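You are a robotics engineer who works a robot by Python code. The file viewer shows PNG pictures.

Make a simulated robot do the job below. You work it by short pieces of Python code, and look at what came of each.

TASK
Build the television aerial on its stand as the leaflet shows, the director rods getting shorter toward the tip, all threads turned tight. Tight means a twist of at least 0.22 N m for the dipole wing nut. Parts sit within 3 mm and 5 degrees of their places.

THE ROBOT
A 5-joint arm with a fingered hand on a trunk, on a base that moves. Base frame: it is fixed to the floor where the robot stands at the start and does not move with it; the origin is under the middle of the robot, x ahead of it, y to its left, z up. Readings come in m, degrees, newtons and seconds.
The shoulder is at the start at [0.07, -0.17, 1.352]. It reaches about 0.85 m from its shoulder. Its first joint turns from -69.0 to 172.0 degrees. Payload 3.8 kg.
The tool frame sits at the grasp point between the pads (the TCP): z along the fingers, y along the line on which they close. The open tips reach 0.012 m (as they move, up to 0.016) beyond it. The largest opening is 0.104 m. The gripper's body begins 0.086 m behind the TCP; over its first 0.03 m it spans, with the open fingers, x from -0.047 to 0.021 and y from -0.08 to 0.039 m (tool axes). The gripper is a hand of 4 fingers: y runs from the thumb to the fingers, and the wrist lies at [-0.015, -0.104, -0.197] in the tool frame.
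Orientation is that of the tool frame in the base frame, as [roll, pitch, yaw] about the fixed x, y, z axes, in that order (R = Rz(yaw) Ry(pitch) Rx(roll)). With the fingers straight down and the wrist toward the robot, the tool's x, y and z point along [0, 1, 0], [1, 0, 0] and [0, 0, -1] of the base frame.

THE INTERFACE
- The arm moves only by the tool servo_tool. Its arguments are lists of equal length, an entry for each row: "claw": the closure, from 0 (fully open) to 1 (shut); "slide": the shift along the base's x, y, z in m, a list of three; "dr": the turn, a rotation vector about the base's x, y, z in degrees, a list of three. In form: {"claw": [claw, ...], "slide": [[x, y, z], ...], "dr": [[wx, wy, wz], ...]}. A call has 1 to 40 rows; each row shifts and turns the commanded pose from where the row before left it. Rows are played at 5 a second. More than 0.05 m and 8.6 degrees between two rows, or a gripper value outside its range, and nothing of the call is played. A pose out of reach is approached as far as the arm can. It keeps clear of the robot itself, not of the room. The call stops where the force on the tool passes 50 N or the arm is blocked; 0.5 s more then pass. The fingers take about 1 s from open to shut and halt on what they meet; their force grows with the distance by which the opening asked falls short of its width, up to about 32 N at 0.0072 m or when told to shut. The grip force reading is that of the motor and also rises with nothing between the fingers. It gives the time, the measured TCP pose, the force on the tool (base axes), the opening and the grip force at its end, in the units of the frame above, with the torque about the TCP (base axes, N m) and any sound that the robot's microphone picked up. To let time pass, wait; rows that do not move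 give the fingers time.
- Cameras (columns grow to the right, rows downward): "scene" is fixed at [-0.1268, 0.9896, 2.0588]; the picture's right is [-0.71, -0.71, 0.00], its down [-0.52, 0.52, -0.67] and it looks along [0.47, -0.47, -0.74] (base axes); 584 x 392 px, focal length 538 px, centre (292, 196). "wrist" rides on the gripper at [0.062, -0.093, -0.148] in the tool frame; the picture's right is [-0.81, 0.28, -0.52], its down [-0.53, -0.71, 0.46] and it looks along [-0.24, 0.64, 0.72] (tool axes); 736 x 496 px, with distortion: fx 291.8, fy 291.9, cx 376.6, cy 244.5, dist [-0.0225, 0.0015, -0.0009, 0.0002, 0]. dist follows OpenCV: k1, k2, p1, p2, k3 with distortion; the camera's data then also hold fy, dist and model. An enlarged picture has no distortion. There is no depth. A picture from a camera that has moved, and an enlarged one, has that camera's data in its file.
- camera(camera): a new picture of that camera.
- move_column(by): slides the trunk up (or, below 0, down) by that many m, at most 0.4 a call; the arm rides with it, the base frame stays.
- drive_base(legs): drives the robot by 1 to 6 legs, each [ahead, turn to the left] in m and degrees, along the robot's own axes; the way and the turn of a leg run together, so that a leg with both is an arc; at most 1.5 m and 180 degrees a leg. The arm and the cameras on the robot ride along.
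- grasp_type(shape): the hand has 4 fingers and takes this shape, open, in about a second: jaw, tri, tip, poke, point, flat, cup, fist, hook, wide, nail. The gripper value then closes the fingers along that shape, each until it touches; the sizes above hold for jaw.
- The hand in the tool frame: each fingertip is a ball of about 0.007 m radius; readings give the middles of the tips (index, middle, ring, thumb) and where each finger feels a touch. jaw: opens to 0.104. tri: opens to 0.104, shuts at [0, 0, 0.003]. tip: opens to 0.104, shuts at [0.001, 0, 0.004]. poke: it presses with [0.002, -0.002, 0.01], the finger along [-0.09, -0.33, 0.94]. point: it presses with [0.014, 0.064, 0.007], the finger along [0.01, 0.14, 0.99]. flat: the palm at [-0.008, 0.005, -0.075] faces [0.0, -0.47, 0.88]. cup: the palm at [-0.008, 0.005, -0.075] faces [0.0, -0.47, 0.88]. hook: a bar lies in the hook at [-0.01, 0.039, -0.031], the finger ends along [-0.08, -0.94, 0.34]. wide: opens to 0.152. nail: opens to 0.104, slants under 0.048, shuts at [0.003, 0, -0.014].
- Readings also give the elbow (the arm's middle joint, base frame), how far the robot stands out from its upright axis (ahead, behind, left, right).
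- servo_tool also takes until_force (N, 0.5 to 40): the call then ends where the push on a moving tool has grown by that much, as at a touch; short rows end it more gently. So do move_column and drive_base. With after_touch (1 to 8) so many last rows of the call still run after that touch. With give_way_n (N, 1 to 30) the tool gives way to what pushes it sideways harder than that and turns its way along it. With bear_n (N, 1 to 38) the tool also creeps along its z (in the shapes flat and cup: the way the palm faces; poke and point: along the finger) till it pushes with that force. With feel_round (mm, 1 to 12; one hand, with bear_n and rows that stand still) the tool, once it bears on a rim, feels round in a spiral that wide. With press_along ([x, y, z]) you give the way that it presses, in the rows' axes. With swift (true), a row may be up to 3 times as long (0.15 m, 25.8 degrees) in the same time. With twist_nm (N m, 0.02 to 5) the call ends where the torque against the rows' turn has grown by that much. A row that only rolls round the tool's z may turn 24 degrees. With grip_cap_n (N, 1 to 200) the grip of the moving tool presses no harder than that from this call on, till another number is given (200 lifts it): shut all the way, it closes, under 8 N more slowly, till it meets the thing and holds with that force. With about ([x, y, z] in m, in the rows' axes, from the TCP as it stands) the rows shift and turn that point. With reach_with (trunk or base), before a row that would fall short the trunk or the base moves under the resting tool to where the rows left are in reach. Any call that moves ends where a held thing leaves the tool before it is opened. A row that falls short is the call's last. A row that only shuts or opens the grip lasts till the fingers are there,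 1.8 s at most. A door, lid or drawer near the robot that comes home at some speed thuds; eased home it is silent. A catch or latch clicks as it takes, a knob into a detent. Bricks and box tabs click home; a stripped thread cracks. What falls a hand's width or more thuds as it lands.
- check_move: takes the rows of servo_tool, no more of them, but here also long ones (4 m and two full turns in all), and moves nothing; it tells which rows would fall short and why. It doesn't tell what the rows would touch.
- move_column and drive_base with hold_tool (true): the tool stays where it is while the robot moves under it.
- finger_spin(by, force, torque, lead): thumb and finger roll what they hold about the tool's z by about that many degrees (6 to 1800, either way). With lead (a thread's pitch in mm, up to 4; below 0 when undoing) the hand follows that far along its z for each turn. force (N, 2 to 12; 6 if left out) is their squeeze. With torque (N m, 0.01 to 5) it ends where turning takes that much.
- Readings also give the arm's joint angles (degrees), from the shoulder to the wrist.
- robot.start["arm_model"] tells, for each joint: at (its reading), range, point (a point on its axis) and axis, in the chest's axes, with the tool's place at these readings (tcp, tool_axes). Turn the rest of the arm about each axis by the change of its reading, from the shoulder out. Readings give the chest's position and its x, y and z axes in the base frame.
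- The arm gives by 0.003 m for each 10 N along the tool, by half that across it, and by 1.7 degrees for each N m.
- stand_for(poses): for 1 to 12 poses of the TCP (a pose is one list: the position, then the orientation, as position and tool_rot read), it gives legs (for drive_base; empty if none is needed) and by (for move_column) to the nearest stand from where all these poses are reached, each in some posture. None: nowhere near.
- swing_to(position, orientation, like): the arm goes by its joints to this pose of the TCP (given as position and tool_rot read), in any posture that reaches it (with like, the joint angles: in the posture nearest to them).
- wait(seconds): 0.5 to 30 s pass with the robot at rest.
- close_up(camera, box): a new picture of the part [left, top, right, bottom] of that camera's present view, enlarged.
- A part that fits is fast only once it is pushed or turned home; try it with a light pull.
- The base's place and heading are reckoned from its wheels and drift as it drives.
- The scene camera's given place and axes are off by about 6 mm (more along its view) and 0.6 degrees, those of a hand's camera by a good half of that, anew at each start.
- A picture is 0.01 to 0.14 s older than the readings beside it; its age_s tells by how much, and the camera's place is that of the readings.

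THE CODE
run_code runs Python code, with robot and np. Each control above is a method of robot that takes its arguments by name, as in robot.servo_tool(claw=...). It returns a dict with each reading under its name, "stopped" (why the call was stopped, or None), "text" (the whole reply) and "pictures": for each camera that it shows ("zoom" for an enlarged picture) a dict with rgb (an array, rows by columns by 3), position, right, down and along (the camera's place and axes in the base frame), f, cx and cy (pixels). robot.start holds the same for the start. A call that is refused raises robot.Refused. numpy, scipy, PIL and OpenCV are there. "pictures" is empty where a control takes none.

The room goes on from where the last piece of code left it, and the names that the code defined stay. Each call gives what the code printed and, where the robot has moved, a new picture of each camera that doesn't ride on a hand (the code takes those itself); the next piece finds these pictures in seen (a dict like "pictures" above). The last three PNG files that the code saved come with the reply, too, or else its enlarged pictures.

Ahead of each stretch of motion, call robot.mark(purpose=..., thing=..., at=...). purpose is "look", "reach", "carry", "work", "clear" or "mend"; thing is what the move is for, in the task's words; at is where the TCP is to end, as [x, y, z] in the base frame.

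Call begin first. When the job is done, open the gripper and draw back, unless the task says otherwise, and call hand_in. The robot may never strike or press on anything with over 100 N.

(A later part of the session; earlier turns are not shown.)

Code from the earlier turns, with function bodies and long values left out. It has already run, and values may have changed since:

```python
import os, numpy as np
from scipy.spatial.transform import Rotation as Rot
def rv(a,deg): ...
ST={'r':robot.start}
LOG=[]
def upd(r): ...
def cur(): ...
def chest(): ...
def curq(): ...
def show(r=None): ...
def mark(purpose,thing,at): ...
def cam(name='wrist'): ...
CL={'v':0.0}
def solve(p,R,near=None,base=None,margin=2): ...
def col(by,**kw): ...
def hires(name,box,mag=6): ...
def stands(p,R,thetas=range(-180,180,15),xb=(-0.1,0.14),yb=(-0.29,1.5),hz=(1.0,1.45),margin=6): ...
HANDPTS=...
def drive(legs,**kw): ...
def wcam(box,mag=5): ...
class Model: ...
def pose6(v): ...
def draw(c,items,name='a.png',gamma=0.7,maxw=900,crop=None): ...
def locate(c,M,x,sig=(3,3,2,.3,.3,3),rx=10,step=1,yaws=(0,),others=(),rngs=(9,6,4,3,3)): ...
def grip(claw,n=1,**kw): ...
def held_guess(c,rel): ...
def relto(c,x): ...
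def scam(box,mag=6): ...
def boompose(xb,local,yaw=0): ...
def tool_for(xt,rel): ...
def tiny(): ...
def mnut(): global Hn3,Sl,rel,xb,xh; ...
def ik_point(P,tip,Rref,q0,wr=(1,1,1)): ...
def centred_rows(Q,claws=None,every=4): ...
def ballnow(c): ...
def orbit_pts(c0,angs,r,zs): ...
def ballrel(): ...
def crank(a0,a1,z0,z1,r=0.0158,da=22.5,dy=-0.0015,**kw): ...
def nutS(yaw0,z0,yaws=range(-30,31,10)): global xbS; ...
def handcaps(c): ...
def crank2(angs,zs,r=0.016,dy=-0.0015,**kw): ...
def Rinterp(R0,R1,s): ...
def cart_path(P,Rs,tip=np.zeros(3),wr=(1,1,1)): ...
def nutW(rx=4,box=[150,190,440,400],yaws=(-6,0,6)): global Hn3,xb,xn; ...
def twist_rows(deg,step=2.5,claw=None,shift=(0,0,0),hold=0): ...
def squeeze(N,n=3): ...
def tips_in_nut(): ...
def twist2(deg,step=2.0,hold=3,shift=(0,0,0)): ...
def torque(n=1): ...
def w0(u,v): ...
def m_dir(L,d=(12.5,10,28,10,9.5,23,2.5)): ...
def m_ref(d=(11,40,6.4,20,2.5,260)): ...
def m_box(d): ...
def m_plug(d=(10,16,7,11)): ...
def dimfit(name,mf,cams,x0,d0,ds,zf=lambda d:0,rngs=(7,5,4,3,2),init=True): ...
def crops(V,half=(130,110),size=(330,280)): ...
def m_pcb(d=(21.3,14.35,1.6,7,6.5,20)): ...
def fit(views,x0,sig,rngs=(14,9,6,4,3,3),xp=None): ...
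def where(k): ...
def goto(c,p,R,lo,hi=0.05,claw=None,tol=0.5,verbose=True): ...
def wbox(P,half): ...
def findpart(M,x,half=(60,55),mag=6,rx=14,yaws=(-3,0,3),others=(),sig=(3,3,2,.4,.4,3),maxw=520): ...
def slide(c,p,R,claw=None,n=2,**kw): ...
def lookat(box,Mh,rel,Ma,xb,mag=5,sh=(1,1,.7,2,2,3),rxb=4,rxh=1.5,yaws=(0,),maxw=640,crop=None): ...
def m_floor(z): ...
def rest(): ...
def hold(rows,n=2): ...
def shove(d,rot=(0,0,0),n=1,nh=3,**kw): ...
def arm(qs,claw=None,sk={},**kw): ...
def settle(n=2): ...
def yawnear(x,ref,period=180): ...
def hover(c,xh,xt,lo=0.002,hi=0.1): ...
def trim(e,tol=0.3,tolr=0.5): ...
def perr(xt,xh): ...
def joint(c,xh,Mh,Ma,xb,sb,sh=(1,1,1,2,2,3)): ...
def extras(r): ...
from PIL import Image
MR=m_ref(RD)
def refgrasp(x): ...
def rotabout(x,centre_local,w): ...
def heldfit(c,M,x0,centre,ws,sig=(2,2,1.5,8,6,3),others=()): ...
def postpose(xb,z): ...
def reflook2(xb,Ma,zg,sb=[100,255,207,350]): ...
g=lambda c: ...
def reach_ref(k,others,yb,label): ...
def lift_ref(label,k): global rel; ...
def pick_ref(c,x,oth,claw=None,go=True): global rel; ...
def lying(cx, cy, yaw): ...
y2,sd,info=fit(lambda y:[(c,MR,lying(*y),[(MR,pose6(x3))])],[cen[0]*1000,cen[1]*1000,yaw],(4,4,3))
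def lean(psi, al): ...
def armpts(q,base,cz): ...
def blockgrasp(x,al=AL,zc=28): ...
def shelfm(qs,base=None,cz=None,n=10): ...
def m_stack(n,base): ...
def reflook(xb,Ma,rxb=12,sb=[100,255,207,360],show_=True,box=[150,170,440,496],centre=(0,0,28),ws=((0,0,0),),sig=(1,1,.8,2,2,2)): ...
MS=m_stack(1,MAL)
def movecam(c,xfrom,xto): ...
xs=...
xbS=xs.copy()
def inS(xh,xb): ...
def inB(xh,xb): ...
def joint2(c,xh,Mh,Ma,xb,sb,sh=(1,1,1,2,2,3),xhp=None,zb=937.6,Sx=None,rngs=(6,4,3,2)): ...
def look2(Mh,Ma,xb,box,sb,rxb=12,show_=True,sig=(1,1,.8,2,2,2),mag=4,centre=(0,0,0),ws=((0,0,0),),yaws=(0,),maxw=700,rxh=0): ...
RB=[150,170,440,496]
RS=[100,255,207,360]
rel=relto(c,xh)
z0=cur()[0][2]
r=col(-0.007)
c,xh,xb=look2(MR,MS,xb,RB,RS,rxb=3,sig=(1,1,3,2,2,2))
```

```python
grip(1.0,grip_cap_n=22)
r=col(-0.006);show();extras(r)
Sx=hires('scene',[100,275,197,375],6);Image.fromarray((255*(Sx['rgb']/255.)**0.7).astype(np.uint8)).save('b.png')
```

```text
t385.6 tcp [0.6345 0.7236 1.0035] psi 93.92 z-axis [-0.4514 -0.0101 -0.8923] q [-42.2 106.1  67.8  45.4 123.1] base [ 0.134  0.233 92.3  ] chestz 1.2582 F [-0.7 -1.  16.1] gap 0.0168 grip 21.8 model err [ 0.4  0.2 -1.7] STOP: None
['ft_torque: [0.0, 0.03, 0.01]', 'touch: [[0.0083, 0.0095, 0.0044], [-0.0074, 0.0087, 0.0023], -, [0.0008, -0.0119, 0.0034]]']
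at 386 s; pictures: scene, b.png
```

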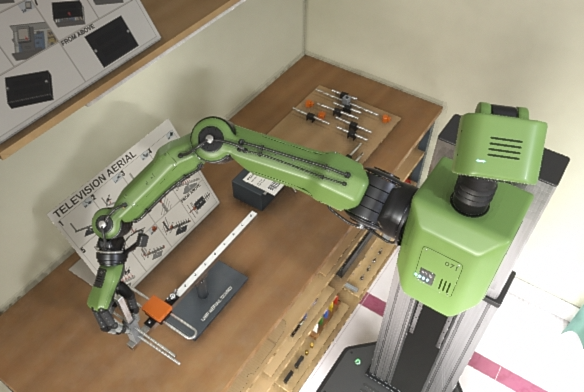

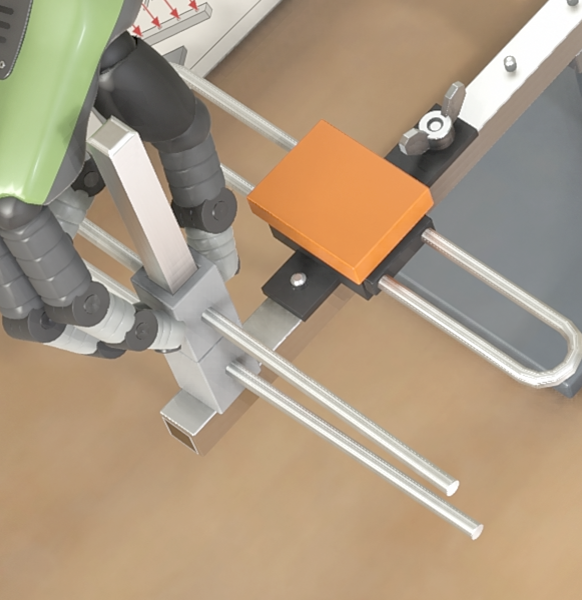

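```python
mark('clear','third reflector',[0.6345,0.7236,1.16])
col(0.009);r=grip(0.67);show();extras(r)
col(1.425-chest()[0][2]);show()
# the fallen reflector, kept relative to the boom as it was seen then
Y2=y2.copy();print(Y2)
def r2frames(y2,top):
    """block frame (x rod, z toward the future top) for the lying block; top=+1: the end toward rod heading+90"""
    u=rv([0,0,1],y2[2])[:,0];a=top*rv([0,0,1],y2[2])[:,1];return np.array([y2[0],y2[1],840.4])/1000,u,a
up=np.array([0,0,1.])
def tool_from(d,yax): z=-d;return np.stack([np.cross(yax,z),yax,z],1)
for top in(1,-1):
  for sy in(1,-1):
    for be in(30,45,60,75):
        cen,u,a=r2frames(Y2,top);d=np.cos(np.radians(be))*a+np.sin(np.radians(be))*up
        Rp=tool_from(d,sy*u);pp=cen+0.013*a+0.002*up-Rp[:,2]*0.0036
        A=stands(pp,Rp,thetas=range(-30,181,10),xb=(-0.1,0.15),hz=(1.0,1.48))
        Rb=np.stack([u,np.cross(a,u),a],1);Rrel=Rb.T@Rp;prel=Rb.T@(pp-cen)
        out=[]
        for yw in(0,180):
            Rt_=rv([0,0,1],xb[5]+yw);pt=boompose(xb,(0,122,210))[:3]/1000+Rt_@prel
            A2=stands(pt,Rt_@Rrel,thetas=range(-30,181,10),xb=(-0.1,0.15),hz=(1.1,1.48))
            out.append((yw,(Rt_@Rrel)[:,2].round(1).tolist(),len(A2),np.unique(A2[:,0]).astype(int).tolist()))
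        print('top',top,'sy',sy,'be',be,'z',Rp[:,2].round(1),'pick n',len(A),np.unique(A[:,0]).astype(int).tolist());print('      ',out)
```

```text
t387.7 tcp [0.6337 0.7236 1.0052] psi 93.85 z-axis [-0.4557 -0.0141 -0.89  ] q [-42.4 105.8  68.3  45.  122.8] base [ 0.134  0.233 92.3  ] chestz 1.2686 F [ 0.1 -0.4  0. ] gap 0.0339 grip 0.1 model err [-0.3 -0.   1.3] STOP: None
['mean force: [0.05, 0.33, -0.06]', 'ft_torque: [-0.01, 0.0, -0.01]', "joints allow a turn about the tool's z of: [0.0, 0.0]"]
t390.1 tcp [0.635  0.7235 1.161 ] psi 93.81 z-axis [-0.4527 -0.0121 -0.8916] q [-42.6 105.5  68.6  44.5 122.6] base [ 0.134  0.233 92.3  ] chestz 1.4278 F [-1.2  0.   0.7] gap 0.0345 grip 0.1 model err [ 0.5 -1.8  0.8] STOP: None
[770.455   14.5309 -33.1609]
top 1 sy 1 be 30 z [-0.5 -0.7 -0.5] pick n 2149 [40, 50, 60, 70, 80, 90, 100]
       [(0, [-0.0, 0.5, -0.9], 23147, [0, 10, 20, 30, 40, 50, 60, 70, 80, 90, 100, 110, 120, 130, 140, 150, 160, 170, 180]), (180, [0.0, -0.5, -0.9], 28, [20, 30, 40, 50])]
top 1 sy 1 be 45 z [-0.4 -0.6 -0.7] pick n 4260 [30, 40, 50, 60, 70, 80, 90, 100, 110]
       [(0, [-0.0, 0.7, -0.7], 30091, [0, 10, 20, 30, 40, 50, 60, 70, 80, 90, 100, 110, 120, 130, 140, 150, 160, 170, 180]), (180, [0.0, -0.7, -0.7], 62, [30, 40, 50])]
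top 1 sy 1 be 60 z [-0.3 -0.4 -0.9] pick n 7505 [20, 30, 40, 50, 60, 70, 80, 90, 100]
       [(0, [-0.0, 0.9, -0.5], 37143, [0, 10, 20, 30, 40, 50, 60, 70, 80, 90, 100, 110, 120, 130, 140, 150, 160, 170]), (180, [0.0, -0.9, -0.5], 57, [30, 40, 60])]
top 1 sy 1 be 75 z [-0.1 -0.2 -1. ] pick n 11441 [0, 10, 20, 30, 40, 50, 60, 70, 80, 90, 100, 110]
       [(0, [-0.0, 1.0, -0.3], 34402, [10, 20, 30, 40, 50, 60, 70, 80, 90, 100, 110, 120, 130, 140, 150, 160]), (180, [0.0, -1.0, -0.3], 54, [30, 40, 60])]
top 1 sy -1 be 30 z [-0.5 -0.7 -0.5] pick n 0 []
       [(0, [-0.0, 0.5, -0.9], 7360, [30, 40, 50, 60, 70, 80, 90, 100, 110, 120, 130]), (180, [0.0, -0.5, -0.9], 18458, [-30, -20, -10, 0, 10, 20, 30, 40, 50, 60, 70, 80, 90, 100, 110, 120, 130, 140])]
top 1 sy -1 be 45 z [-0.4 -0.6 -0.7] pick n 0 []
       [(0, [-0.0, 0.7, -0.7], 8636, [10, 20, 30, 40, 50, 60, 70, 80, 90, 100, 110, 120, 130]), (180, [0.0, -0.7, -0.7], 23437, [-30, -20, -10, 0, 10, 20, 30, 40, 50, 60, 70, 80, 90, 100, 110, 120, 130, 150])]
top 1 sy -1 be 60 z [-0.3 -0.4 -0.9] pick n 0 []
       [(0, [-0.0, 0.9, -0.5], 8454, [20, 30, 40, 50, 60, 70, 80, 90, 100, 110, 120]), (180, [0.0, -0.9, -0.5], 31486, [-30, -20, -10, 0, 10, 20, 30, 40, 50, 60, 70, 80, 90, 100, 110, 120, 130, 140])]
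top 1 sy -1 be 75 z [-0.1 -0.2 -1. ] pick n 32 [50, 60, 70, 80]
       [(0, [-0.0, 1.0, -0.3], 7901, [30, 40, 50, 60, 70, 80, 90, 100, 110, 120]), (180, [0.0, -1.0, -0.3], 33588, [-20, -10, 0, 10, 20, 30, 40, 50, 60, 70, 80, 90, 100, 110, 120, 130, 140])]
top -1 sy 1 be 30 z [ 0.5  0.7 -0.5] pick n 9863 [10, 20, 30, 40, 50, 60, 70, 80]
       [(0, [0.0, -0.5, -0.9], 18458, [-30, -20, -10, 0, 10, 20, 30, 40, 50, 60, 70, 80, 90, 100, 110, 120, 130, 140]), (180, [-0.0, 0.5, -0.9], 7360, [30, 40, 50, 60, 70, 80, 90, 100, 110, 120, 130])]
top -1 sy 1 be 45 z [ 0.4  0.6 -0.7] pick n 23727 [10, 20, 30, 40, 50, 60, 70, 80, 90, 100, 110, 120, 130, 140]
       [(0, [0.0, -0.7, -0.7], 23437, [-30, -20, -10, 0, 10, 20, 30, 40, 50, 60, 70, 80, 90, 100, 110, 120, 130, 150]), (180, [-0.0, 0.7, -0.7], 8636, [10, 20, 30, 40, 50, 60, 70, 80, 90, 100, 110, 120, 130])]
top -1 sy 1 be 60 z [ 0.3  0.4 -0.9] pick n 32137 [0, 10, 20, 30, 40, 50, 60, 70, 80, 90, 100, 110, 120, 130, 140, 150, 160, 170]
       [(0, [0.0, -0.9, -0.5], 31486, [-30, -20, -10, 0, 10, 20, 30, 40, 50, 60, 70, 80, 90, 100, 110, 120, 130, 140]), (180, [-0.0, 0.9, -0.5], 8454, [20, 30, 40, 50, 60, 70, 80, 90, 100, 110, 120])]
top -1 sy 1 be 75 z [ 0.1  0.2 -1. ] pick n 24546 [-10, 0, 10, 20, 30, 40, 50, 60, 70, 80, 90, 100, 110, 120, 150, 160]
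       [(0, [0.0, -1.0, -0.3], 33588, [-20, -10, 0, 10, 20, 30, 40, 50, 60, 70, 80, 90, 100, 110, 120, 130, 140]), (180, [-0.0, 1.0, -0.3], 7901, [30, 40, 50, 60, 70, 80, 90, 100, 110, 120])]
top -1 sy -1 be 30 z [ 0.5  0.7 -0.5] pick n 3105 [30, 40, 50, 60, 70, 80, 90, 100]
       [(0, [0.0, -0.5, -0.9], 28, [20, 30, 40, 50]), (180, [-0.0, 0.5, -0.9], 23147, [0, 10, 20, 30, 40, 50, 60, 70, 80, 90, 100, 110, 120, 130, 140, 150, 160, 170, 180])]
top -1 sy -1 be 45 z [ 0.4  0.6 -0.7] pick n 3543 [30, 40, 50, 60, 70, 80, 90, 100, 110]
       [(0, [0.0, -0.7, -0.7], 62, [30, 40, 50]), (180, [-0.0, 0.7, -0.7], 30091, [0, 10, 20, 30, 40, 50, 60, 70, 80, 90, 100, 110, 120, 130, 140, 150, 160, 170, 180])]
top -1 sy -1 be 60 z [ 0.3  0.4 -0.9] pick n 3506 [30, 40, 50, 60, 70, 80, 90, 100, 110, 120]
       [(0, [0.0, -0.9, -0.5], 57, [30, 40, 60]), (180, [-0.0, 0.9, -0.5], 37143, [0, 10, 20, 30, 40, 50, 60, 70, 80, 90, 100, 110, 120, 130, 140, 150, 160, 170])]
top -1 sy -1 be 75 z [ 0.1  0.2 -1. ] pick n 2176 [30, 40, 50, 60, 70, 80, 90, 100, 110, 120]
       [(0, [0.0, -1.0, -0.3], 54, [30, 40, 60]), (180, [-0.0, 1.0, -0.3], 34402, [10, 20, 30, 40, 50, 60, 70, 80, 90, 100, 110, 120, 130, 140, 150, 160])]
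at 390 s; pictures: scene
```

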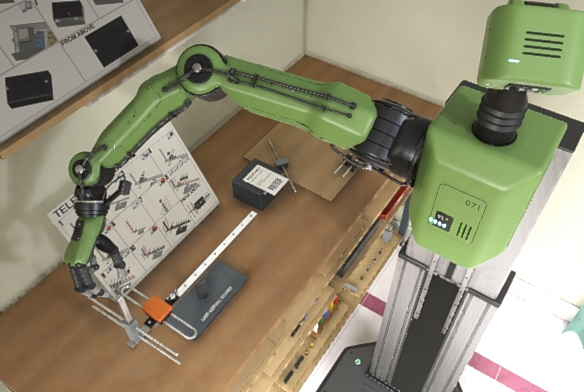

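```python
def r2plan(y2,top,sy,be,off=0.012):
    cen,u,a=r2frames(y2,top);d=np.cos(np.radians(be))*a+np.sin(np.radians(be))*up
    Rp=tool_from(d,sy*u);pp=cen+off*a+0.002*up-Rp[:,2]*0.0036
    Rb=np.stack([u,np.cross(a,u),a],1);return pp,Rp,Rb.T@(pp-cen),Rb.T@Rp
def onA(p,R,ybs,th=92.3,zmin=1.0,zmax=1.485):
    out=[]
    for yb in ybs:
        X=0.134-(yb-0.233)*np.tan(np.radians(th-90))
        for z,q,E in solve(p,R,base=(X,yb,th),margin=5):
            if zmin<z<zmax: out.append((yb,round(z,2),q.round(0).astype(int).tolist(),'Ez %.2f'%(E[2]+z)))
    return out
for top,sy,yw in((1,1,0),(-1,1,0),(-1,1,180),(-1,-1,180)):
    for be in(45,60,75,90):
        pp,Rp,prel,Rrel=r2plan(Y2,top,sy,be)
        Rt_=rv([0,0,1],xb[5]+yw);pt=boompose(xb,(0,122,210))[:3]/1000+Rt_@prel
        print('== top',top,'sy',sy,'yw',yw,'be',be)
        print('  pick',onA(pp,Rp,(-0.28,-0.15,0.0,0.15)))
        print('  place',onA(pt,Rt_@Rrel,(0.1,0.2,0.35,0.5,0.65),zmin=1.1))
```

```text
== top 1 sy 1 yw 0 be 45
  pick [(-0.15, np.float64(1.34), [26, 47, 14, -91, 68], 'Ez 1.15')]
  place []
== top 1 sy 1 yw 0 be 60
  pick [(-0.28, np.float64(1.3), [31, 46, 31, -100, 77], 'Ez 1.12')]
  place [(0.1, np.float64(1.4), [10, 49, 98, -60, 125], 'Ez 1.19')]
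== top 1 sy 1 yw 0 be 75
  pick [(-0.28, np.float64(1.41), [28, 40, 18, -73, 92], 'Ez 1.20')]
  place [(0.1, np.float64(1.29), [-41, 121, 106, -60, -140], 'Ez 1.40'), (0.1, np.float64(1.28), [11, 60, 107, -60, 141], 'Ez 1.12')]
== top 1 sy 1 yw 0 be 90
  pick [(-0.28, np.float64(1.47), [19, 37, 22, -58, 108], 'Ez 1.23')]
  place [(0.1, np.float64(1.15), [20, 65, 109, -60, 148], 'Ez 1.02'), (0.1, np.float64(1.14), [-20, 115, 109, -60, -148], 'Ez 1.27')]
== top -1 sy 1 yw 0 be 45
  pick []
  place []
== top -1 sy 1 yw 0 be 60
  pick [(-0.28, np.float64(1.38), [-27, 49, 84, -67, 155], 'Ez 1.17')]
  place []
== top -1 sy 1 yw 0 be 75
  pick [(-0.28, np.float64(1.47), [-6, 38, 53, -59, 130], 'Ez 1.21'), (0.0, np.float64(1.46), [-51, 44, 69, -40, 161], 'Ez 1.29')]
  place []
== top -1 sy 1 yw 0 be 90
  pick []
  place []
== top -1 sy 1 yw 180 be 45
  pick []
  place [(0.2, np.float64(1.37), [-34, 104, 69, 60, 18], 'Ez 1.43')]
== top -1 sy 1 yw 180 be 60
  pick [(-0.28, np.float64(1.38), [-27, 49, 84, -67, 155], 'Ez 1.17')]
  place [(0.2, np.float64(1.39), [-28, 93, 72, 56, 3], 'Ez 1.39')]
== top -1 sy 1 yw 180 be 75
  pick [(-0.28, np.float64(1.47), [-6, 38, 53, -59, 130], 'Ez 1.21'), (0.0, np.float64(1.46), [-51, 44, 69, -40, 161], 'Ez 1.29')]
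  place [(0.2, np.float64(1.4), [-22, 81, 71, 57, -11], 'Ez 1.34')]
== top -1 sy 1 yw 180 be 90
  pick []
  place [(0.2, np.float64(1.39), [-15, 72, 66, 64, -23], 'Ez 1.28')]
== top -1 sy -1 yw 180 be 45
  pick [(-0.28, np.float64(1.35), [-40, 61, 55, 46, -5], 'Ez 1.20'), (-0.15, np.float64(1.38), [-42, 52, 38, 64, -14], 'Ez 1.21'), (0.0, np.float64(1.33), [-44, 47, 9, 94, -19], 'Ez 1.15')]
  place []
== top -1 sy -1 yw 180 be 60
  pick [(-0.28, np.float64(1.32), [-50, 74, 60, 45, 14], 'Ez 1.23'), (-0.15, np.float64(1.35), [-54, 62, 49, 58, 3], 'Ez 1.24'), (0.0, np.float64(1.34), [-57, 54, 29, 80, -6], 'Ez 1.20')]
  place [(0.1, np.float64(1.4), [10, 49, 98, -60, 125], 'Ez 1.19')]
== top -1 sy -1 yw 180 be 75
  pick [(-0.28, np.float64(1.28), [-58, 85, 58, 54, 32], 'Ez 1.24')]
  place [(0.1, np.float64(1.29), [-41, 121, 106, -60, -140], 'Ez 1.40'), (0.1, np.float64(1.28), [11, 60, 107, -60, 141], 'Ez 1.12')]
== top -1 sy -1 yw 180 be 90
  pick []
  place [(0.1, np.float64(1.15), [20, 65, 109, -60, 148], 'Ez 1.02'), (0.1, np.float64(1.14), [-20, 115, 109, -60, -148], 'Ez 1.27')]
at 390 s; pictures: none, as the robot has not moved
```

```python
def basel(yb,th=92.3): return (0.134-(yb-0.233)*np.tan(np.radians(th-90)),yb,th)
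def pathfull(qs,base,cz,prel=None,Rrel=None,n=9):
    Q=np.array(qs,float);d=np.r_[0,np.cumsum(np.linalg.norm(np.diff(Q,axis=0),axis=1))]
    for s in np.linspace(0,d[-1],n):
        q=np.array([np.interp(s,d,Q[:,k]) for k in range(5)]);p,R,W,E=armpts(q,base,cz);H=p+HANDPTS@R.T
        t='q%s tcp%s z%s W%s E%s hmin %.2f'%(q.round(0),p.round(2),R[:,2].round(1),W.round(2),E.round(2),H[:,2].min())
        P=[W,E,*H]
        if prel is not None:
            Rb=R@Rrel.T;cen=p-Rb@prel;e1,e2=cen+0.13*Rb[:,0],cen-0.13*Rb[:,0];t+=' rod%s%s'%(e1.round(2),e2.round(2));P+=[e1,e2]
        print(t,'shelf %.2f'%min((0.985-(X[2]-1.3)*1.25-X[0])*0.625 for X in P))
np.set_printoptions(linewidth=250,suppress=True)
for top,sy,yw,be,yb1,yb2 in((-1,-1,180,60,-0.15,0.1),(-1,-1,180,55,-0.15,0.08),(-1,1,180,60,-0.25,0.2)):
    pp,Rp,prel,Rrel=r2plan(Y2,top,sy,be,0.013)
    Rt_=rv([0,0,1],xb[5]+yw);pt=boompose(xb,(0,122,212))[:3]/1000+Rt_@prel
    s1=[s for s in solve(pp,Rp,base=basel(yb1),margin=5) if 1<s[0]<1.48];s2=[s for s in solve(pt,Rt_@Rrel,base=basel(yb2),margin=5) if 1.1<s[0]<1.48]
    print('==',top,sy,be,[(round(z,3),q.round(0)) for z,q,E in s1+s2])
    if s1 and s2: pathfull([s1[0][1],s2[0][1]],basel(yb1),1.46,prel,Rrel)
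```

```text
== -1 -1 60 [(np.float64(1.355), array([-54.,  62.,  49.,  58.,   3.])), (np.float64(1.406), array([ 10.,  49.,  98., -60., 125.]))]
q[-54.  62.  49.  58.   3.] tcp[0.76 0.   0.95] z[ 0.3  0.4 -0.9] W[ 0.8  -0.13  1.13] E[ 0.62 -0.17  1.34] hmin 0.94 rod[ 0.88 -0.06  0.95][0.66 0.09 0.95] shelf 0.20
q[-46.  61.  55.  43.  18.] tcp[0.75 0.07 0.93] z[ 0.3  0.3 -0.9] W[ 0.77 -0.07  1.1 ] E[ 0.61 -0.17  1.32] hmin 0.92 rod[ 0.85 -0.02  0.91][0.68 0.18 0.94] shelf 0.22
q[-38.  59.  61.  28.  33.] tcp[0.74 0.14 0.93] z[ 0.3  0.3 -0.9] W[ 0.74 -0.    1.09] E[ 0.4  -0.24  1.18] hmin 0.91 rod[0.8  0.03 0.9 ][0.7  0.27 0.95] shelf 0.31
q[-30.  57.  68.  14.  48.] tcp[0.72 0.22 0.94] z[ 0.2  0.3 -0.9] W[0.71 0.06 1.1 ] E[ 0.61 -0.12  1.29] hmin 0.92 rod[0.75 0.1  0.89][0.73 0.35 0.97] shelf 0.24
q[-22.  56.  74.  -1.  64.] tcp[0.71 0.29 0.97] z[ 0.1  0.4 -0.9] W[0.68 0.12 1.12] E[ 0.6  -0.11  1.27] hmin 0.95 rod[0.69 0.18 0.91][0.75 0.41 1.01] shelf 0.26
q[-14.  54.  80. -16.  79.] tcp[0.69 0.35 1.02] z[ 0.   0.5 -0.9] W[0.64 0.18 1.15] E[ 0.59 -0.08  1.26] hmin 0.99 rod[0.63 0.26 0.96][0.77 0.45 1.06] shelf 0.28
q[ -6.  52.  86. -31.  94.] tcp[0.67 0.41 1.08] z[-0.1  0.6 -0.8] W[0.61 0.22 1.19] E[ 0.59 -0.05  1.25] hmin 1.05 rod[0.58 0.34 1.02][0.78 0.48 1.11] shelf 0.28
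q[  2.  51.  92. -46. 110.] tcp[0.66 0.45 1.15] z[-0.1  0.7 -0.7] W[0.58 0.26 1.25] E[ 0.58 -0.03  1.25] hmin 1.13 rod[0.54 0.41 1.1 ][0.78 0.48 1.16] shelf 0.24
q[ 10.  49.  98. -60. 125.] tcp[0.64 0.47 1.22] z[-0.   0.9 -0.5] W[0.55 0.28 1.3 ] E[0.57 0.   1.25] hmin 1.21 rod[0.51 0.47 1.2 ][0.77 0.48 1.2 ] shelf 0.20
== -1 -1 55 [(np.float64(1.365), array([-50.,  59.,  46.,  59.,  -3.])), (np.float64(1.426), array([ 17.,  43.,  92., -62., 115.]))]
q[-50.  59.  46.  59.  -3.] tcp[0.76 0.   0.94] z[ 0.3  0.5 -0.8] W[ 0.79 -0.14  1.11] E[ 0.61 -0.17  1.33] hmin 0.93 rod[ 0.88 -0.06  0.94][0.66 0.09 0.94] shelf 0.21
q[-42.  57.  52.  44.  12.] tcp[0.76 0.07 0.92] z[ 0.3  0.4 -0.9] W[ 0.77 -0.08  1.08] E[ 0.6  -0.17  1.3 ] hmin 0.90 rod[ 0.85 -0.02  0.9 ][0.68 0.18 0.93] shelf 0.24
q[-33.  55.  58.  29.  26.] tcp[0.74 0.15 0.91] z[ 0.3  0.3 -0.9] W[ 0.74 -0.01  1.07] E[ 0.58 -0.16  1.26] hmin 0.89 rod[0.81 0.04 0.88][0.71 0.27 0.93] shelf 0.29
q[-25.  53.  63.  14.  41.] tcp[0.73 0.22 0.93] z[ 0.2  0.3 -0.9] W[0.7  0.06 1.08] E[ 0.59 -0.12  1.26] hmin 0.90 rod[0.75 0.11 0.88][0.73 0.35 0.96] shelf 0.28
q[-17.  51.  69.  -1.  56.] tcp[0.71 0.3  0.96] z[ 0.2  0.4 -0.9] W[0.67 0.13 1.1 ] E[ 0.58 -0.1   1.25] hmin 0.93 rod[0.69 0.18 0.89][0.75 0.42 1.  ] shelf 0.29
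q[ -8.  49.  75. -17.  71.] tcp[0.69 0.36 1.  ] z[ 0.1  0.5 -0.9] W[0.64 0.19 1.13] E[ 0.57 -0.06  1.23] hmin 0.97 rod[0.63 0.27 0.93][0.77 0.46 1.04] shelf 0.31
q[  0.  47.  80. -32.  85.] tcp[0.68 0.42 1.06] z[-0.   0.6 -0.8] W[0.61 0.24 1.18] E[ 0.56 -0.03  1.23] hmin 1.03 rod[0.58 0.35 1.  ][0.78 0.49 1.09] shelf 0.29
q[  8.  45.  86. -47. 100.] tcp[0.66 0.46 1.13] z[-0.1  0.7 -0.7] W[0.58 0.28 1.24] E[ 0.56 -0.    1.23] hmin 1.11 rod[0.54 0.43 1.08][0.78 0.5  1.14] shelf 0.25
q[ 17.  43.  92. -62. 115.] tcp[0.64 0.49 1.2 ] z[-0.   0.8 -0.6] W[0.55 0.31 1.3 ] E[0.54 0.04 1.23] hmin 1.19 rod[0.51 0.49 1.18][0.77 0.5  1.18] shelf 0.21
== -1 1 60 [(np.float64(1.384), array([-33.,  51.,  86., -65., 160.])), (np.float64(1.395), array([-28.,  93.,  72.,  56.,   3.]))]
q[-33.  51.  86. -65. 160.] tcp[0.76 0.   0.92] z[ 0.3  0.4 -0.9] W[ 0.61 -0.03  1.08] E[ 0.59 -0.26  1.26] hmin 0.91 rod[ 0.88 -0.06  0.92][0.66 0.09 0.92] shelf 0.28
q[-32.  56.  84. -50. 140.] tcp[0.77 0.06 0.94] z[ 0.1  0.4 -0.9] W[ 0.64 -0.02  1.11] E[ 0.6  -0.24  1.28] hmin 0.93 rod[0.9  0.06 0.94][0.64 0.1  0.93] shelf 0.25
q[-32.  61.  83. -35. 121.] tcp[0.76 0.12 0.97] z[ 0.   0.4 -0.9] W[ 0.67 -0.    1.13] E[ 0.62 -0.22  1.31] hmin 0.95 rod[0.88 0.17 0.98][0.64 0.09 0.94] shelf 0.22
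q[-31.  66.  81. -20. 101.] tcp[0.75 0.16 1.  ] z[ 0.   0.3 -1. ] W[0.69 0.02 1.16] E[ 0.63 -0.21  1.33] hmin 0.98 rod[0.84 0.26 1.02][0.66 0.08 0.96] shelf 0.20
q[-31.  72.  79.  -5.  81.] tcp[0.74 0.2  1.04] z[ 0.1  0.3 -0.9] W[0.71 0.04 1.19] E[ 0.65 -0.19  1.36] hmin 1.01 rod[0.77 0.32 1.07][0.7  0.08 0.99] shelf 0.17
q[-30.  77.  77.  10.  62.] tcp[0.73 0.22 1.08] z[ 0.2  0.4 -0.9] W[0.73 0.05 1.23] E[ 0.65 -0.17  1.38] hmin 1.05 rod[0.69 0.35 1.11][0.75 0.11 1.02] shelf 0.14
q[-29.  82.  75.  26.  42.] tcp[0.71 0.25 1.13] z[ 0.2  0.5 -0.8] W[0.75 0.07 1.26] E[ 0.66 -0.15  1.42] hmin 1.10 rod[0.62 0.34 1.15][0.79 0.16 1.07] shelf 0.12
q[-29.  87.  73.  41.  23.] tcp[0.68 0.26 1.18] z[ 0.1  0.7 -0.7] W[0.76 0.09 1.3 ] E[ 0.66 -0.14  1.43] hmin 1.16 rod[0.56 0.31 1.19][0.8  0.22 1.14] shelf 0.10
q[-28.  93.  72.  56.   3.] tcp[0.65 0.27 1.23] z[-0.   0.9 -0.5] W[0.76 0.11 1.34] E[ 0.66 -0.13  1.46] hmin 1.22 rod[0.52 0.27 1.21][0.78 0.28 1.21] shelf 0.08
at 390 s; pictures: none, as the robot has not moved
```

```python
for be in(62,66,70):
    pp,Rp,prel,Rrel=r2plan(Y2,-1,1,be,0.013)
    Rt_=rv([0,0,1],xb[5]+180);pt=boompose(xb,(0,122,212))[:3]/1000+Rt_@prel
    print(be,'pick',onA(pp,Rp,(-0.27,-0.24,-0.2,-0.1)));print('   place',onA(pt,Rt_@Rrel,(0.16,0.18,0.2,0.22),zmin=1.1))
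pp,Rp,prel,Rrel=r2plan(Y2,-1,1,65,0.013)
z,q,E=[s for s in solve(pp,Rp,base=basel(-0.25),margin=5) if 1<s[0]<1.48][0];print(z,q)
pathfull([curq(),q],basel(-0.25),1.48)
```

```text
62 pick [(-0.27, np.float64(1.4), [-26, 47, 81, -66, 153], 'Ez 1.18'), (-0.24, np.float64(1.4), [-32, 49, 83, -64, 157], 'Ez 1.19'), (-0.2, np.float64(1.4), [-40, 51, 86, -61, 164], 'Ez 1.22')]
   place [(0.16, np.float64(1.27), [-19, 102, 69, 59, 15], 'Ez 1.33'), (0.16, np.float64(1.15), [-11, 111, 64, 66, 27], 'Ez 1.26'), (0.18, np.float64(1.35), [-24, 95, 71, 56, 6], 'Ez 1.37'), (0.2, np.float64(1.4), [-27, 91, 72, 56, 1], 'Ez 1.39'), (0.22, np.float64(1.43), [-30, 88, 72, 56, -3], 'Ez 1.41')]
66 pick [(-0.27, np.float64(1.43), [-20, 44, 73, -63, 145], 'Ez 1.19'), (-0.24, np.float64(1.43), [-25, 44, 74, -61, 149], 'Ez 1.20'), (-0.2, np.float64(1.43), [-32, 46, 77, -58, 154], 'Ez 1.22')]
   place [(0.16, np.float64(1.28), [-18, 98, 71, 57, 10], 'Ez 1.32'), (0.16, np.float64(1.13), [-8, 110, 65, 66, 26], 'Ez 1.24'), (0.18, np.float64(1.35), [-23, 92, 72, 56, 2], 'Ez 1.35'), (0.2, np.float64(1.4), [-26, 88, 72, 56, -3], 'Ez 1.38'), (0.22, np.float64(1.43), [-28, 85, 71, 56, -7], 'Ez 1.39')]
70 pick [(-0.27, np.float64(1.45), [-14, 41, 65, -61, 139], 'Ez 1.20'), (-0.24, np.float64(1.46), [-19, 41, 65, -58, 142], 'Ez 1.21'), (-0.2, np.float64(1.47), [-25, 41, 67, -55, 146], 'Ez 1.23'), (-0.1, np.float64(1.45), [-43, 46, 75, -50, 159], 'Ez 1.26')]
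   place [(0.16, np.float64(1.29), [-17, 95, 71, 56, 6], 'Ez 1.31'), (0.16, np.float64(1.11), [-5, 109, 66, 65, 24], 'Ez 1.22'), (0.18, np.float64(1.36), [-21, 89, 72, 56, -2], 'Ez 1.34'), (0.2, np.float64(1.4), [-24, 85, 71, 56, -7], 'Ez 1.36'), (0.22, np.float64(1.43), [-27, 82, 71, 57, -11], 'Ez 1.38')]
1.4236028679021846 [-24.9995  44.9414  76.1617 -62.3515 149.6613]
q[-43. 106.  69.  44. 123.] tcp[0.65 0.24 1.21] z[-0.5 -0.  -0.9] W[0.76 0.14 1.38] E[ 0.64 -0.08  1.52] hmin 1.20 shelf 0.04
q[-40.  98.  70.  31. 126.] tcp[0.7  0.24 1.19] z[-0.4  0.2 -0.9] W[0.77 0.1  1.34] E[ 0.65 -0.1   1.51] hmin 1.17 shelf 0.05
q[-38.  90.  70.  18. 129.] tcp[0.74 0.23 1.15] z[-0.4  0.3 -0.9] W[0.77 0.07 1.3 ] E[ 0.66 -0.16  1.43] hmin 1.14 shelf 0.10
q[-36.  83.  71.   4. 133.] tcp[0.78 0.21 1.12] z[-0.3  0.5 -0.8] W[0.77 0.05 1.26] E[ 0.66 -0.16  1.43] hmin 1.10 shelf 0.11
q[-34.  75.  72.  -9. 136.] tcp[0.81 0.18 1.08] z[-0.2  0.5 -0.8] W[0.75 0.02 1.22] E[ 0.65 -0.18  1.39] hmin 1.06 shelf 0.14
q[-32.  68.  73. -22. 140.] tcp[0.82 0.14 1.03] z[-0.   0.6 -0.8] W[0.73 0.   1.18] E[ 0.64 -0.2   1.36] hmin 1.02 shelf 0.17
q[-29.  60.  74. -36. 143.] tcp[0.82 0.1  0.99] z[ 0.1  0.5 -0.8] W[ 0.7  -0.01  1.14] E[ 0.62 -0.22  1.32] hmin 0.98 shelf 0.22
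q[-27.  53.  75. -49. 146.] tcp[0.8  0.05 0.94] z[ 0.2  0.5 -0.9] W[ 0.66 -0.02  1.11] E[ 0.59 -0.23  1.28] hmin 0.93 shelf 0.26
q[-25.  45.  76. -62. 150.] tcp[0.76 0.   0.9 ] z[ 0.2  0.4 -0.9] W[ 0.62 -0.02  1.07] E[ 0.56 -0.24  1.25] hmin 0.89 shelf 0.30
at 390 s; pictures: none, as the robot has not moved
```

```python
qP=q.copy()
for via in([-48,80,80,0,135],[-45,70,85,-25,145],[-42,62,88,-45,155]):
    print(via);pathfull([curq(),via,qP],basel(-0.25),1.475,n=10)
```

```text
[-48, 80, 80, 0, 135]
q[-43. 106.  69.  44. 123.] tcp[0.65 0.24 1.21] z[-0.5 -0.  -0.9] W[0.76 0.14 1.38] E[ 0.64 -0.08  1.52] hmin 1.20 shelf 0.04
q[-44.  99.  72.  33. 126.] tcp[0.67 0.22 1.16] z[-0.5  0.1 -0.9] W[0.76 0.1  1.32] E[ 0.65 -0.1   1.49] hmin 1.15 shelf 0.06
q[-45.  92.  75.  21. 129.] tcp[0.69 0.2  1.11] z[-0.4  0.2 -0.9] W[0.75 0.06 1.27] E[ 0.65 -0.11  1.48] hmin 1.10 shelf 0.06
q[-47.  85.  78.   9. 133.] tcp[0.71 0.16 1.06] z[-0.4  0.2 -0.9] W[0.74 0.02 1.23] E[ 0.66 -0.16  1.44] hmin 1.05 shelf 0.10
q[-47.  78.  80.  -3. 136.] tcp[0.73 0.13 1.02] z[-0.3  0.3 -0.9] W[ 0.72 -0.01  1.2 ] E[ 0.65 -0.19  1.41] hmin 1.01 shelf 0.12
q[-42.  72.  79. -15. 139.] tcp[0.77 0.11 1.  ] z[-0.2  0.4 -0.9] W[ 0.72 -0.02  1.17] E[ 0.64 -0.21  1.37] hmin 0.99 shelf 0.16
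q[-38.  65.  78. -27. 141.] tcp[0.79 0.09 0.98] z[-0.1  0.5 -0.9] W[ 0.7  -0.03  1.15] E[ 0.63 -0.23  1.34] hmin 0.97 shelf 0.19
q[-34.  58.  78. -39. 144.] tcp[0.8  0.06 0.96] z[ 0.1  0.5 -0.9] W[ 0.68 -0.03  1.12] E[ 0.61 -0.24  1.31] hmin 0.95 shelf 0.22
q[-29.  52.  77. -51. 147.] tcp[0.79 0.03 0.93] z[ 0.2  0.4 -0.9] W[ 0.65 -0.03  1.09] E[ 0.59 -0.24  1.28] hmin 0.92 shelf 0.27
q[-25.  45.  76. -62. 150.] tcp[0.76 0.   0.9 ] z[ 0.2  0.4 -0.9] W[ 0.62 -0.02  1.07] E[ 0.56 -0.24  1.24] hmin 0.89 shelf 0.31
[-45, 70, 85, -25, 145]
q[-43. 106.  69.  44. 123.] tcp[0.65 0.24 1.21] z[-0.5 -0.  -0.9] W[0.76 0.14 1.38] E[ 0.64 -0.08  1.52] hmin 1.20 shelf 0.04
q[-43.  99.  72.  32. 127.] tcp[0.68 0.23 1.17] z[-0.5  0.1 -0.9] W[0.76 0.11 1.33] E[ 0.65 -0.1   1.49] hmin 1.16 shelf 0.06
q[-43.  93.  74.  20. 131.] tcp[0.7  0.22 1.12] z[-0.4  0.2 -0.9] W[0.75 0.07 1.29] E[ 0.65 -0.1   1.49] hmin 1.11 shelf 0.06
q[-44.  86.  77.   7. 135.] tcp[0.72 0.19 1.08] z[-0.4  0.3 -0.9] W[0.74 0.04 1.25] E[ 0.66 -0.15  1.45] hmin 1.07 shelf 0.09
q[-44.  80.  80.  -5. 139.] tcp[0.74 0.16 1.05] z[-0.3  0.4 -0.9] W[0.72 0.01 1.21] E[ 0.65 -0.18  1.41] hmin 1.04 shelf 0.12
q[-45.  74.  83. -18. 143.] tcp[0.75 0.12 1.01] z[-0.2  0.4 -0.9] W[ 0.7  -0.02  1.18] E[ 0.65 -0.2   1.39] hmin 1.00 shelf 0.14
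q[-43.  67.  84. -29. 146.] tcp[0.76 0.08 0.98] z[-0.1  0.5 -0.9] W[ 0.68 -0.04  1.15] E[ 0.64 -0.23  1.36] hmin 0.97 shelf 0.17
q[-37.  60.  81. -40. 147.] tcp[0.78 0.06 0.96] z[ 0.1  0.5 -0.9] W[ 0.67 -0.04  1.13] E[ 0.62 -0.24  1.32] hmin 0.95 shelf 0.21
q[-31.  52.  79. -51. 148.] tcp[0.79 0.03 0.93] z[ 0.2  0.4 -0.9] W[ 0.65 -0.03  1.1 ] E[ 0.59 -0.24  1.28] hmin 0.92 shelf 0.26
q[-25.  45.  76. -62. 150.] tcp[0.76 0.   0.9 ] z[ 0.2  0.4 -0.9] W[ 0.62 -0.02  1.07] E[ 0.56 -0.24  1.24] hmin 0.89 shelf 0.31
[-42, 62, 88, -45, 155]
q[-43. 106.  69.  44. 123.] tcp[0.65 0.24 1.21] z[-0.5 -0.  -0.9] W[0.76 0.14 1.38] E[ 0.64 -0.08  1.52] hmin 1.20 shelf 0.04
q[-43.  99.  71.  32. 127.] tcp[0.68 0.24 1.17] z[-0.5  0.1 -0.9] W[0.76 0.11 1.33] E[ 0.65 -0.09  1.5 ] hmin 1.16 shelf 0.05
q[-42.  93.  74.  19. 132.] tcp[0.7  0.22 1.13] z[-0.4  0.2 -0.9] W[0.75 0.08 1.29] E[ 0.65 -0.09  1.51] hmin 1.12 shelf 0.05
q[-42.  87.  77.   6. 137.] tcp[0.73 0.2  1.09] z[-0.4  0.3 -0.9] W[0.74 0.05 1.25] E[ 0.66 -0.16  1.43] hmin 1.08 shelf 0.10
q[-42.  80.  80.  -7. 141.] tcp[0.75 0.17 1.06] z[-0.3  0.4 -0.9] W[0.73 0.02 1.22] E[ 0.65 -0.18  1.41] hmin 1.05 shelf 0.12
q[-42.  74.  83. -20. 146.] tcp[0.76 0.14 1.02] z[-0.2  0.5 -0.9] W[ 0.7  -0.01  1.19] E[ 0.65 -0.2   1.38] hmin 1.01 shelf 0.15
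q[-42.  68.  85. -33. 151.] tcp[0.77 0.09 0.99] z[-0.1  0.5 -0.9] W[ 0.68 -0.03  1.16] E[ 0.64 -0.23  1.36] hmin 0.98 shelf 0.17
q[-41.  61.  87. -46. 155.] tcp[0.77 0.04 0.96] z[ 0.1  0.5 -0.9] W[ 0.65 -0.05  1.13] E[ 0.62 -0.25  1.33] hmin 0.95 shelf 0.20
q[-33.  53.  82. -54. 152.] tcp[0.78 0.02 0.94] z[ 0.2  0.4 -0.9] W[ 0.64 -0.04  1.1 ] E[ 0.59 -0.25  1.29] hmin 0.93 shelf 0.25
q[-25.  45.  76. -62. 150.] tcp[0.76 0.   0.9 ] z[ 0.2  0.4 -0.9] W[ 0.62 -0.02  1.07] E[ 0.56 -0.24  1.24] hmin 0.89 shelf 0.31
at 390 s; pictures: none, as the robot has not moved
```

```python
mark('mend','fallen reflector',pp)
drive([(-0.485,0)])
upd(robot.grasp_type(shape='tip'));CL['v']=0
col(1.475-chest()[0][2])
z,q,E=[s for s in solve(pp,Rp,near=qP,margin=5) if 1<s[0]<1.48][0];print(z,q)
assert chest()[0][2]-z>0.04
arm([[-42,62,88,-45,155],q],claw=0.68);show()
w=cam();Image.fromarray(w['rgb']).save('b.png')
```

```text
1.423682616220225 [-29.0679  45.7524  78.4672 -61.8451 152.7275]
t399.9 tcp [0.7614 0.0013 0.8941] psi -33.10 z-axis [ 0.2291  0.3514 -0.9078] q [-28.8  45.5  78.1 -61.8 152.3] base [ 0.154 -0.232 92.3  ] chestz 1.4721 F [ 0.   0.6 -0.2] gap 0.0284 grip 0.0 model err [-0.3  0.7 -2. ] STOP: None
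at 400 s; pictures: scene, b.png
```

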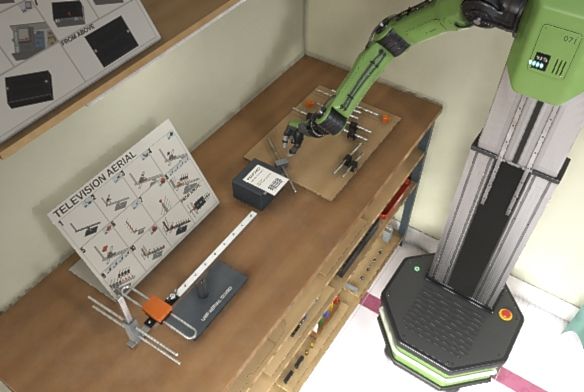

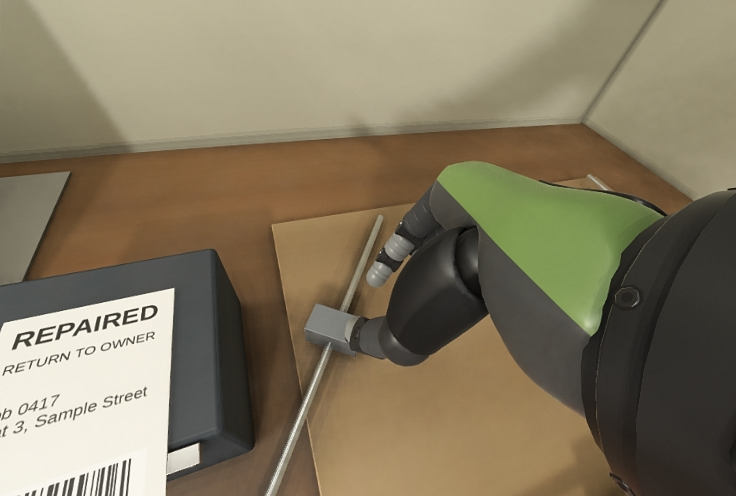

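```python
def findlying(y,box=[255,205,400,496],rx=8):
    c=wcam(box,5);best=None
    for dx in np.arange(-rx,rx+.1,4):
        for dy in np.arange(-rx,rx+.1,4):
            y_,sd,info=fit(lambda y:[(c,MR,lying(*y),())],np.array(y)+[dx,dy,0],(4,4,2),rngs=(12,8,5,3));t=info.split();sc=float(t[1])*float(t[3])
            if best is None or sc>best[0]: best=(sc,y_,sd,info)
    print('lying',best[1].round(2),best[2].round(2),best[3]);draw(c,[(MR,lying(*best[1]),())],maxw=500);return c,best[1]
c,Y2=findlying(Y2)
pp,Rp,prel,Rrel=r2plan(Y2,-1,1,65,0.013);print(((pp-c['tool'][0])*1000).round(1),LOG[-1]['fingertips'])
```

```text
lying [774.62  22.86 -33.02] [0.11 0.11 0.04] n 187 inl 0.95 med 0.18px
[  3.9   7.1 -47.5] [[0.0001, 0.0234, 0.0043], [-0.0092, -0.0039, -0.0474], [-0.025, -0.0069, -0.0557], [-0.0004, -0.0225, 0.0025]]
at 400 s; pictures: a.png
```

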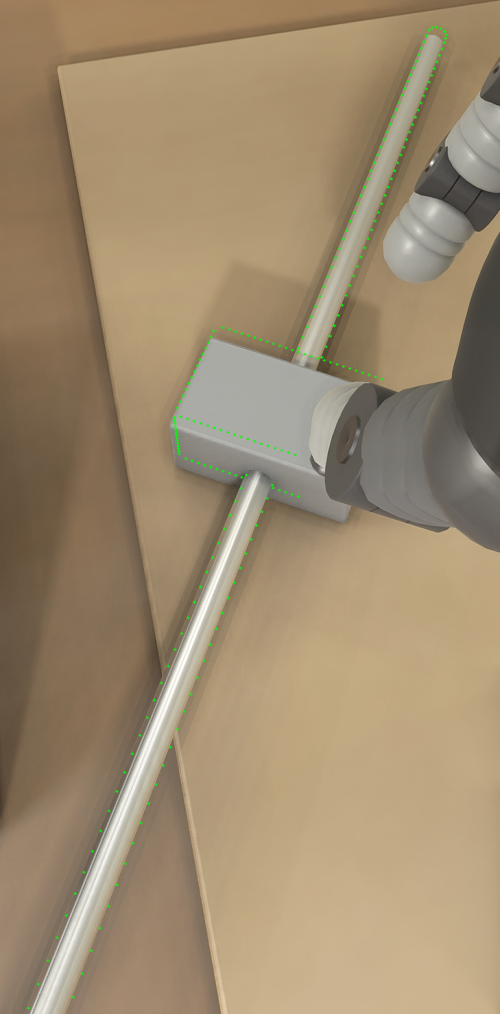

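```python
MRb=Model();MRb.box((-10.9,10.9),(-10.9,10.9),(0,39.6))
for sx in(1,-1): MRb.cyl((sx*12,0,20),(sx*100,0,20),2.7)
def findlying(y,box=[285,260,395,400],ds=(-4,-2,0,2)):
    c=wcam(box,6);c['rgb']=(255*(c['rgb']/255.)**0.7).astype(np.uint8);best=None
    u=np.array([np.cos(np.radians(y[2])),np.sin(np.radians(y[2])),0])
    for d in ds:
        y_,sd,info=fit(lambda y:[(c,MRb,lying(*y),())],np.array(y)+d*u,(4,4,2),rngs=(6,4,3));t=info.split();sc=float(t[1])*float(t[3]);print(d,y_.round(2),info)
        if best is None or sc>best[0]: best=(sc,y_,sd,info)
    draw(c,[(MRb,lying(*best[1]),())],maxw=700,gamma=1);return c,best[1]
c,Y2=findlying(Y2)
```

```text
-4 [770.87  25.28 -32.97] n 101 inl 0.78 med 0.22px
-2 [772.66  24.11 -32.98] n 171 inl 0.77 med 0.22px
0 [774.2   23.11 -32.97] n 126 inl 0.81 med 0.19px
2 [776.25  21.77 -32.98] n 96 inl 0.82 med 0.22px
at 400 s; pictures: a.png
```

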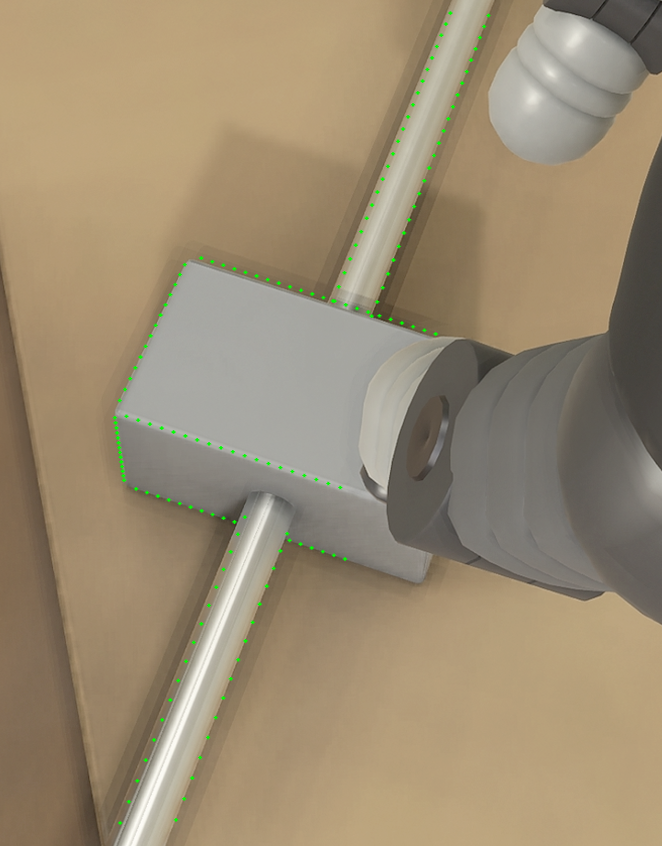

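```python
Y2=np.array([772.4,24.2,-32.98])
pp,Rp,prel,Rrel=r2plan(Y2,-1,1,65,0.0135)
h=goto(c,pp,Rp,lo=0.03,hi=0.06,claw=0.66);r=col(-h+0.0,until_force=3) if False else col(-h);settle();show();extras(ST['r'])
c,Y2=findlying(Y2,box=[270,220,420,380],ds=(-1.5,0,1.5))
pp,Rp,prel,Rrel=r2plan(Y2,-1,1,65,0.0135);cen,u,a=r2frames(Y2,-1);e=(c['tool'][0]-pp)*1000;print('err along rod, axis, up',np.round([e@u,e@a,e[2]],1))
```

```text
goto d [  1.4   8.  -47.5] rot [ 0.14 -0.13  0.3 ] dz 2.0 pre 0.0 resid 0.00 q [-28.  46.  78. -62. 151.] every row is in reach
t402.3 tcp [0.7626 0.0095 0.8465] psi -33.20 z-axis [ 0.2288  0.3497 -0.9085] q [-27.5  45.2  77.2 -61.7 151.4] base [ 0.154 -0.232 92.3  ] chestz 1.4286 F [ 1.3  0.3 -0.5] gap 0.032 grip 0.1 model err [-1.4 -1.5  1.4] STOP: None
['mean force: [-0.28, -0.39, -0.35]', 'ft_torque: [0.0, -0.04, 0.0]', "joints allow a turn about the tool's z of: [0.0, 0.0]"]
-1.5 [771.01  24.73 -32.8 ] n 116 inl 0.93 med 0.46px
0 [771.98  24.13 -32.81] n 128 inl 0.91 med 0.38px
1.5 [773.18  23.21 -32.79] n 223 inl 0.94 med 0.32px
err along rod, axis, up [0.6 1.9 1.6]
at 402 s; pictures: scene, a.png
```

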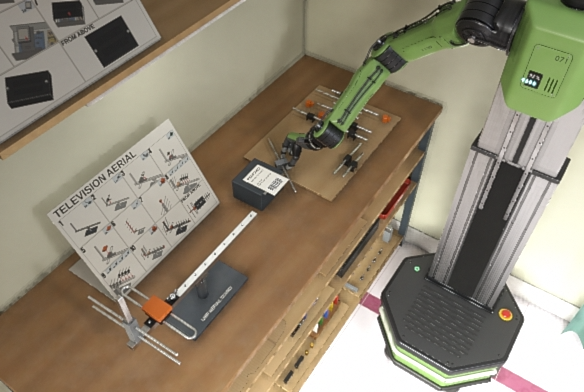

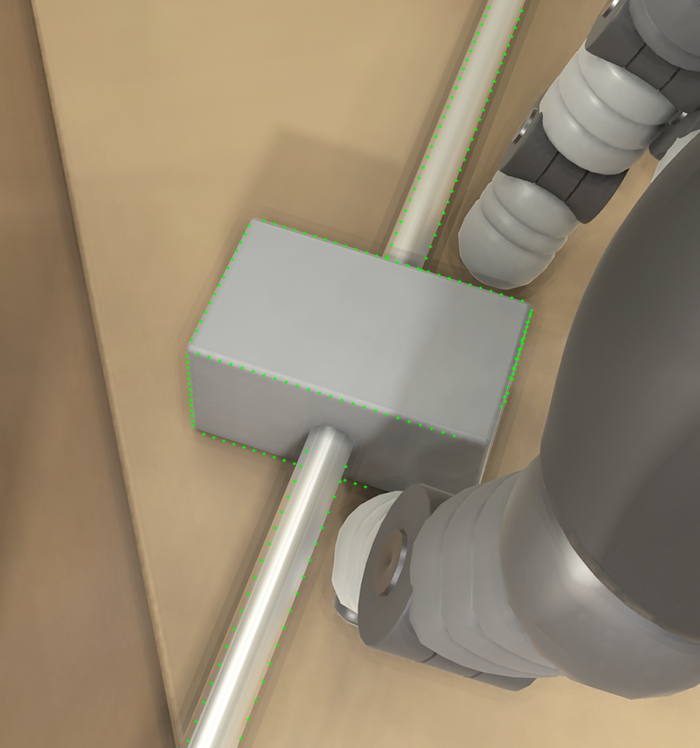

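```python
shove(-2.6*a+[0,0,-2.0],nh=2);show()
c,Y2=findlying(Y2,box=[270,220,420,380],ds=(-1,0,1))
pp,Rp,prel,Rrel=r2plan(Y2,-1,1,65,0.013);cen,u,a=r2frames(Y2,-1);e=(c['tool'][0]-pp)*1000;print('err along rod, axis, up',np.round([e@u,e@a,e[2]],1))
assert abs(e@a)<1.6 and abs(e[2])<3 and abs(e@u)<3
Rb=np.stack([u,np.cross(a,u),a],1)@rv([0,0,1],180);Pb=cen-a*0.0198
x2=np.r_[Pb*1000,Rot.from_matrix(Rb).as_euler('xyz',degrees=True)];print(x2)
rel=relto(c,x2)
r=grip(1.0,grip_cap_n=16);show();extras(r)
assert sum(t is not None for t in LOG[-1].get('touch',[]))>=2
mark('carry','fallen reflector',tool_for(boompose(xb,(0,122,80)),rel)[0])
r=col(1.478-chest()[0][2]);show();extras(r)
c=wcam([250,170,440,480],4)
xh=heldfit(c,MR,held_guess(c,rel),(0,0,33),[(0,0,0),(6,0,0),(-6,0,0),(15,0,0),(-15,0,0)],sig=(1.5,1.5,1.5,8,3,3));draw(c,[(MR,pose6(xh),())],maxw=500,name='b.png')
print(held_guess(c,rel).round(1))
```

```text
t403.2 tcp [0.7642 0.0109 0.8461] psi -33.26 z-axis [ 0.228   0.3502 -0.9085] q [-26.5  45.   76.1 -61.3 150.6] base [ 0.154 -0.232 92.3  ] chestz 1.4286 F [-0.1  0.3  0.1] gap 0.032 grip 0.0 model err [-0.7  0.5  0.6] STOP: None
-1 [772.86  23.66 -33.08] n 218 inl 0.90 med 0.28px
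0 [772.86  23.66 -33.08] n 218 inl 0.90 med 0.29px
1 [773.7   23.38 -33.1 ] n 164 inl 0.91 med 0.24px
err along rod, axis, up [ 0.7 -0.8 -0.2]
[783.6628  40.2543 840.4    -90.       0.     146.9208]
t403.9 tcp [0.7641 0.0109 0.8461] psi -33.26 z-axis [ 0.228   0.3502 -0.9085] q [-26.5  45.   76.1 -61.3 150.7] base [ 0.154 -0.232 92.3  ] chestz 1.4286 F [ 0.5 -0.5  1.1] gap 0.0129 grip 4.9 model err [-0.5  0.5  0.6] STOP: None
['mean force: [0.38, -0.27, -0.12]', 'ft_torque: [-0.01, -0.02, -0.03]', 'touch: [[0.0004, 0.0096, 0.0049], -, -, [0.0004, -0.0116, 0.0046]]', "joints allow a turn about the tool's z of: [0.0, 0.0]"]
t405.1 tcp [0.7647 0.0099 0.8949] psi -32.98 z-axis [ 0.2316  0.3516 -0.907 ] q [-27.   45.3  76.9 -61.8 151.1] base [ 0.154 -0.232 92.3  ] chestz 1.4752 F [ 0.7 -0.4 -0.5] gap 0.0148 grip 15.8 model err [-0.3  1.2  0.9] STOP: None
['ft_torque: [-0.02, -0.04, -0.05]', 'touch: [[0.0013, 0.01, 0.004], -, -, [0.0, -0.012, 0.0028]]']
held [784.06  41.69 887.82 -88.45   0.35 148.1 ] [0.24 0.1  0.43 0.51 0.19 0.05] n 266 inl 0.92 med 0.33px
[783.7  41.4 890.5 -90.2   0.2 147. ]
at 405 s; pictures: scene, a.png, b.png
```

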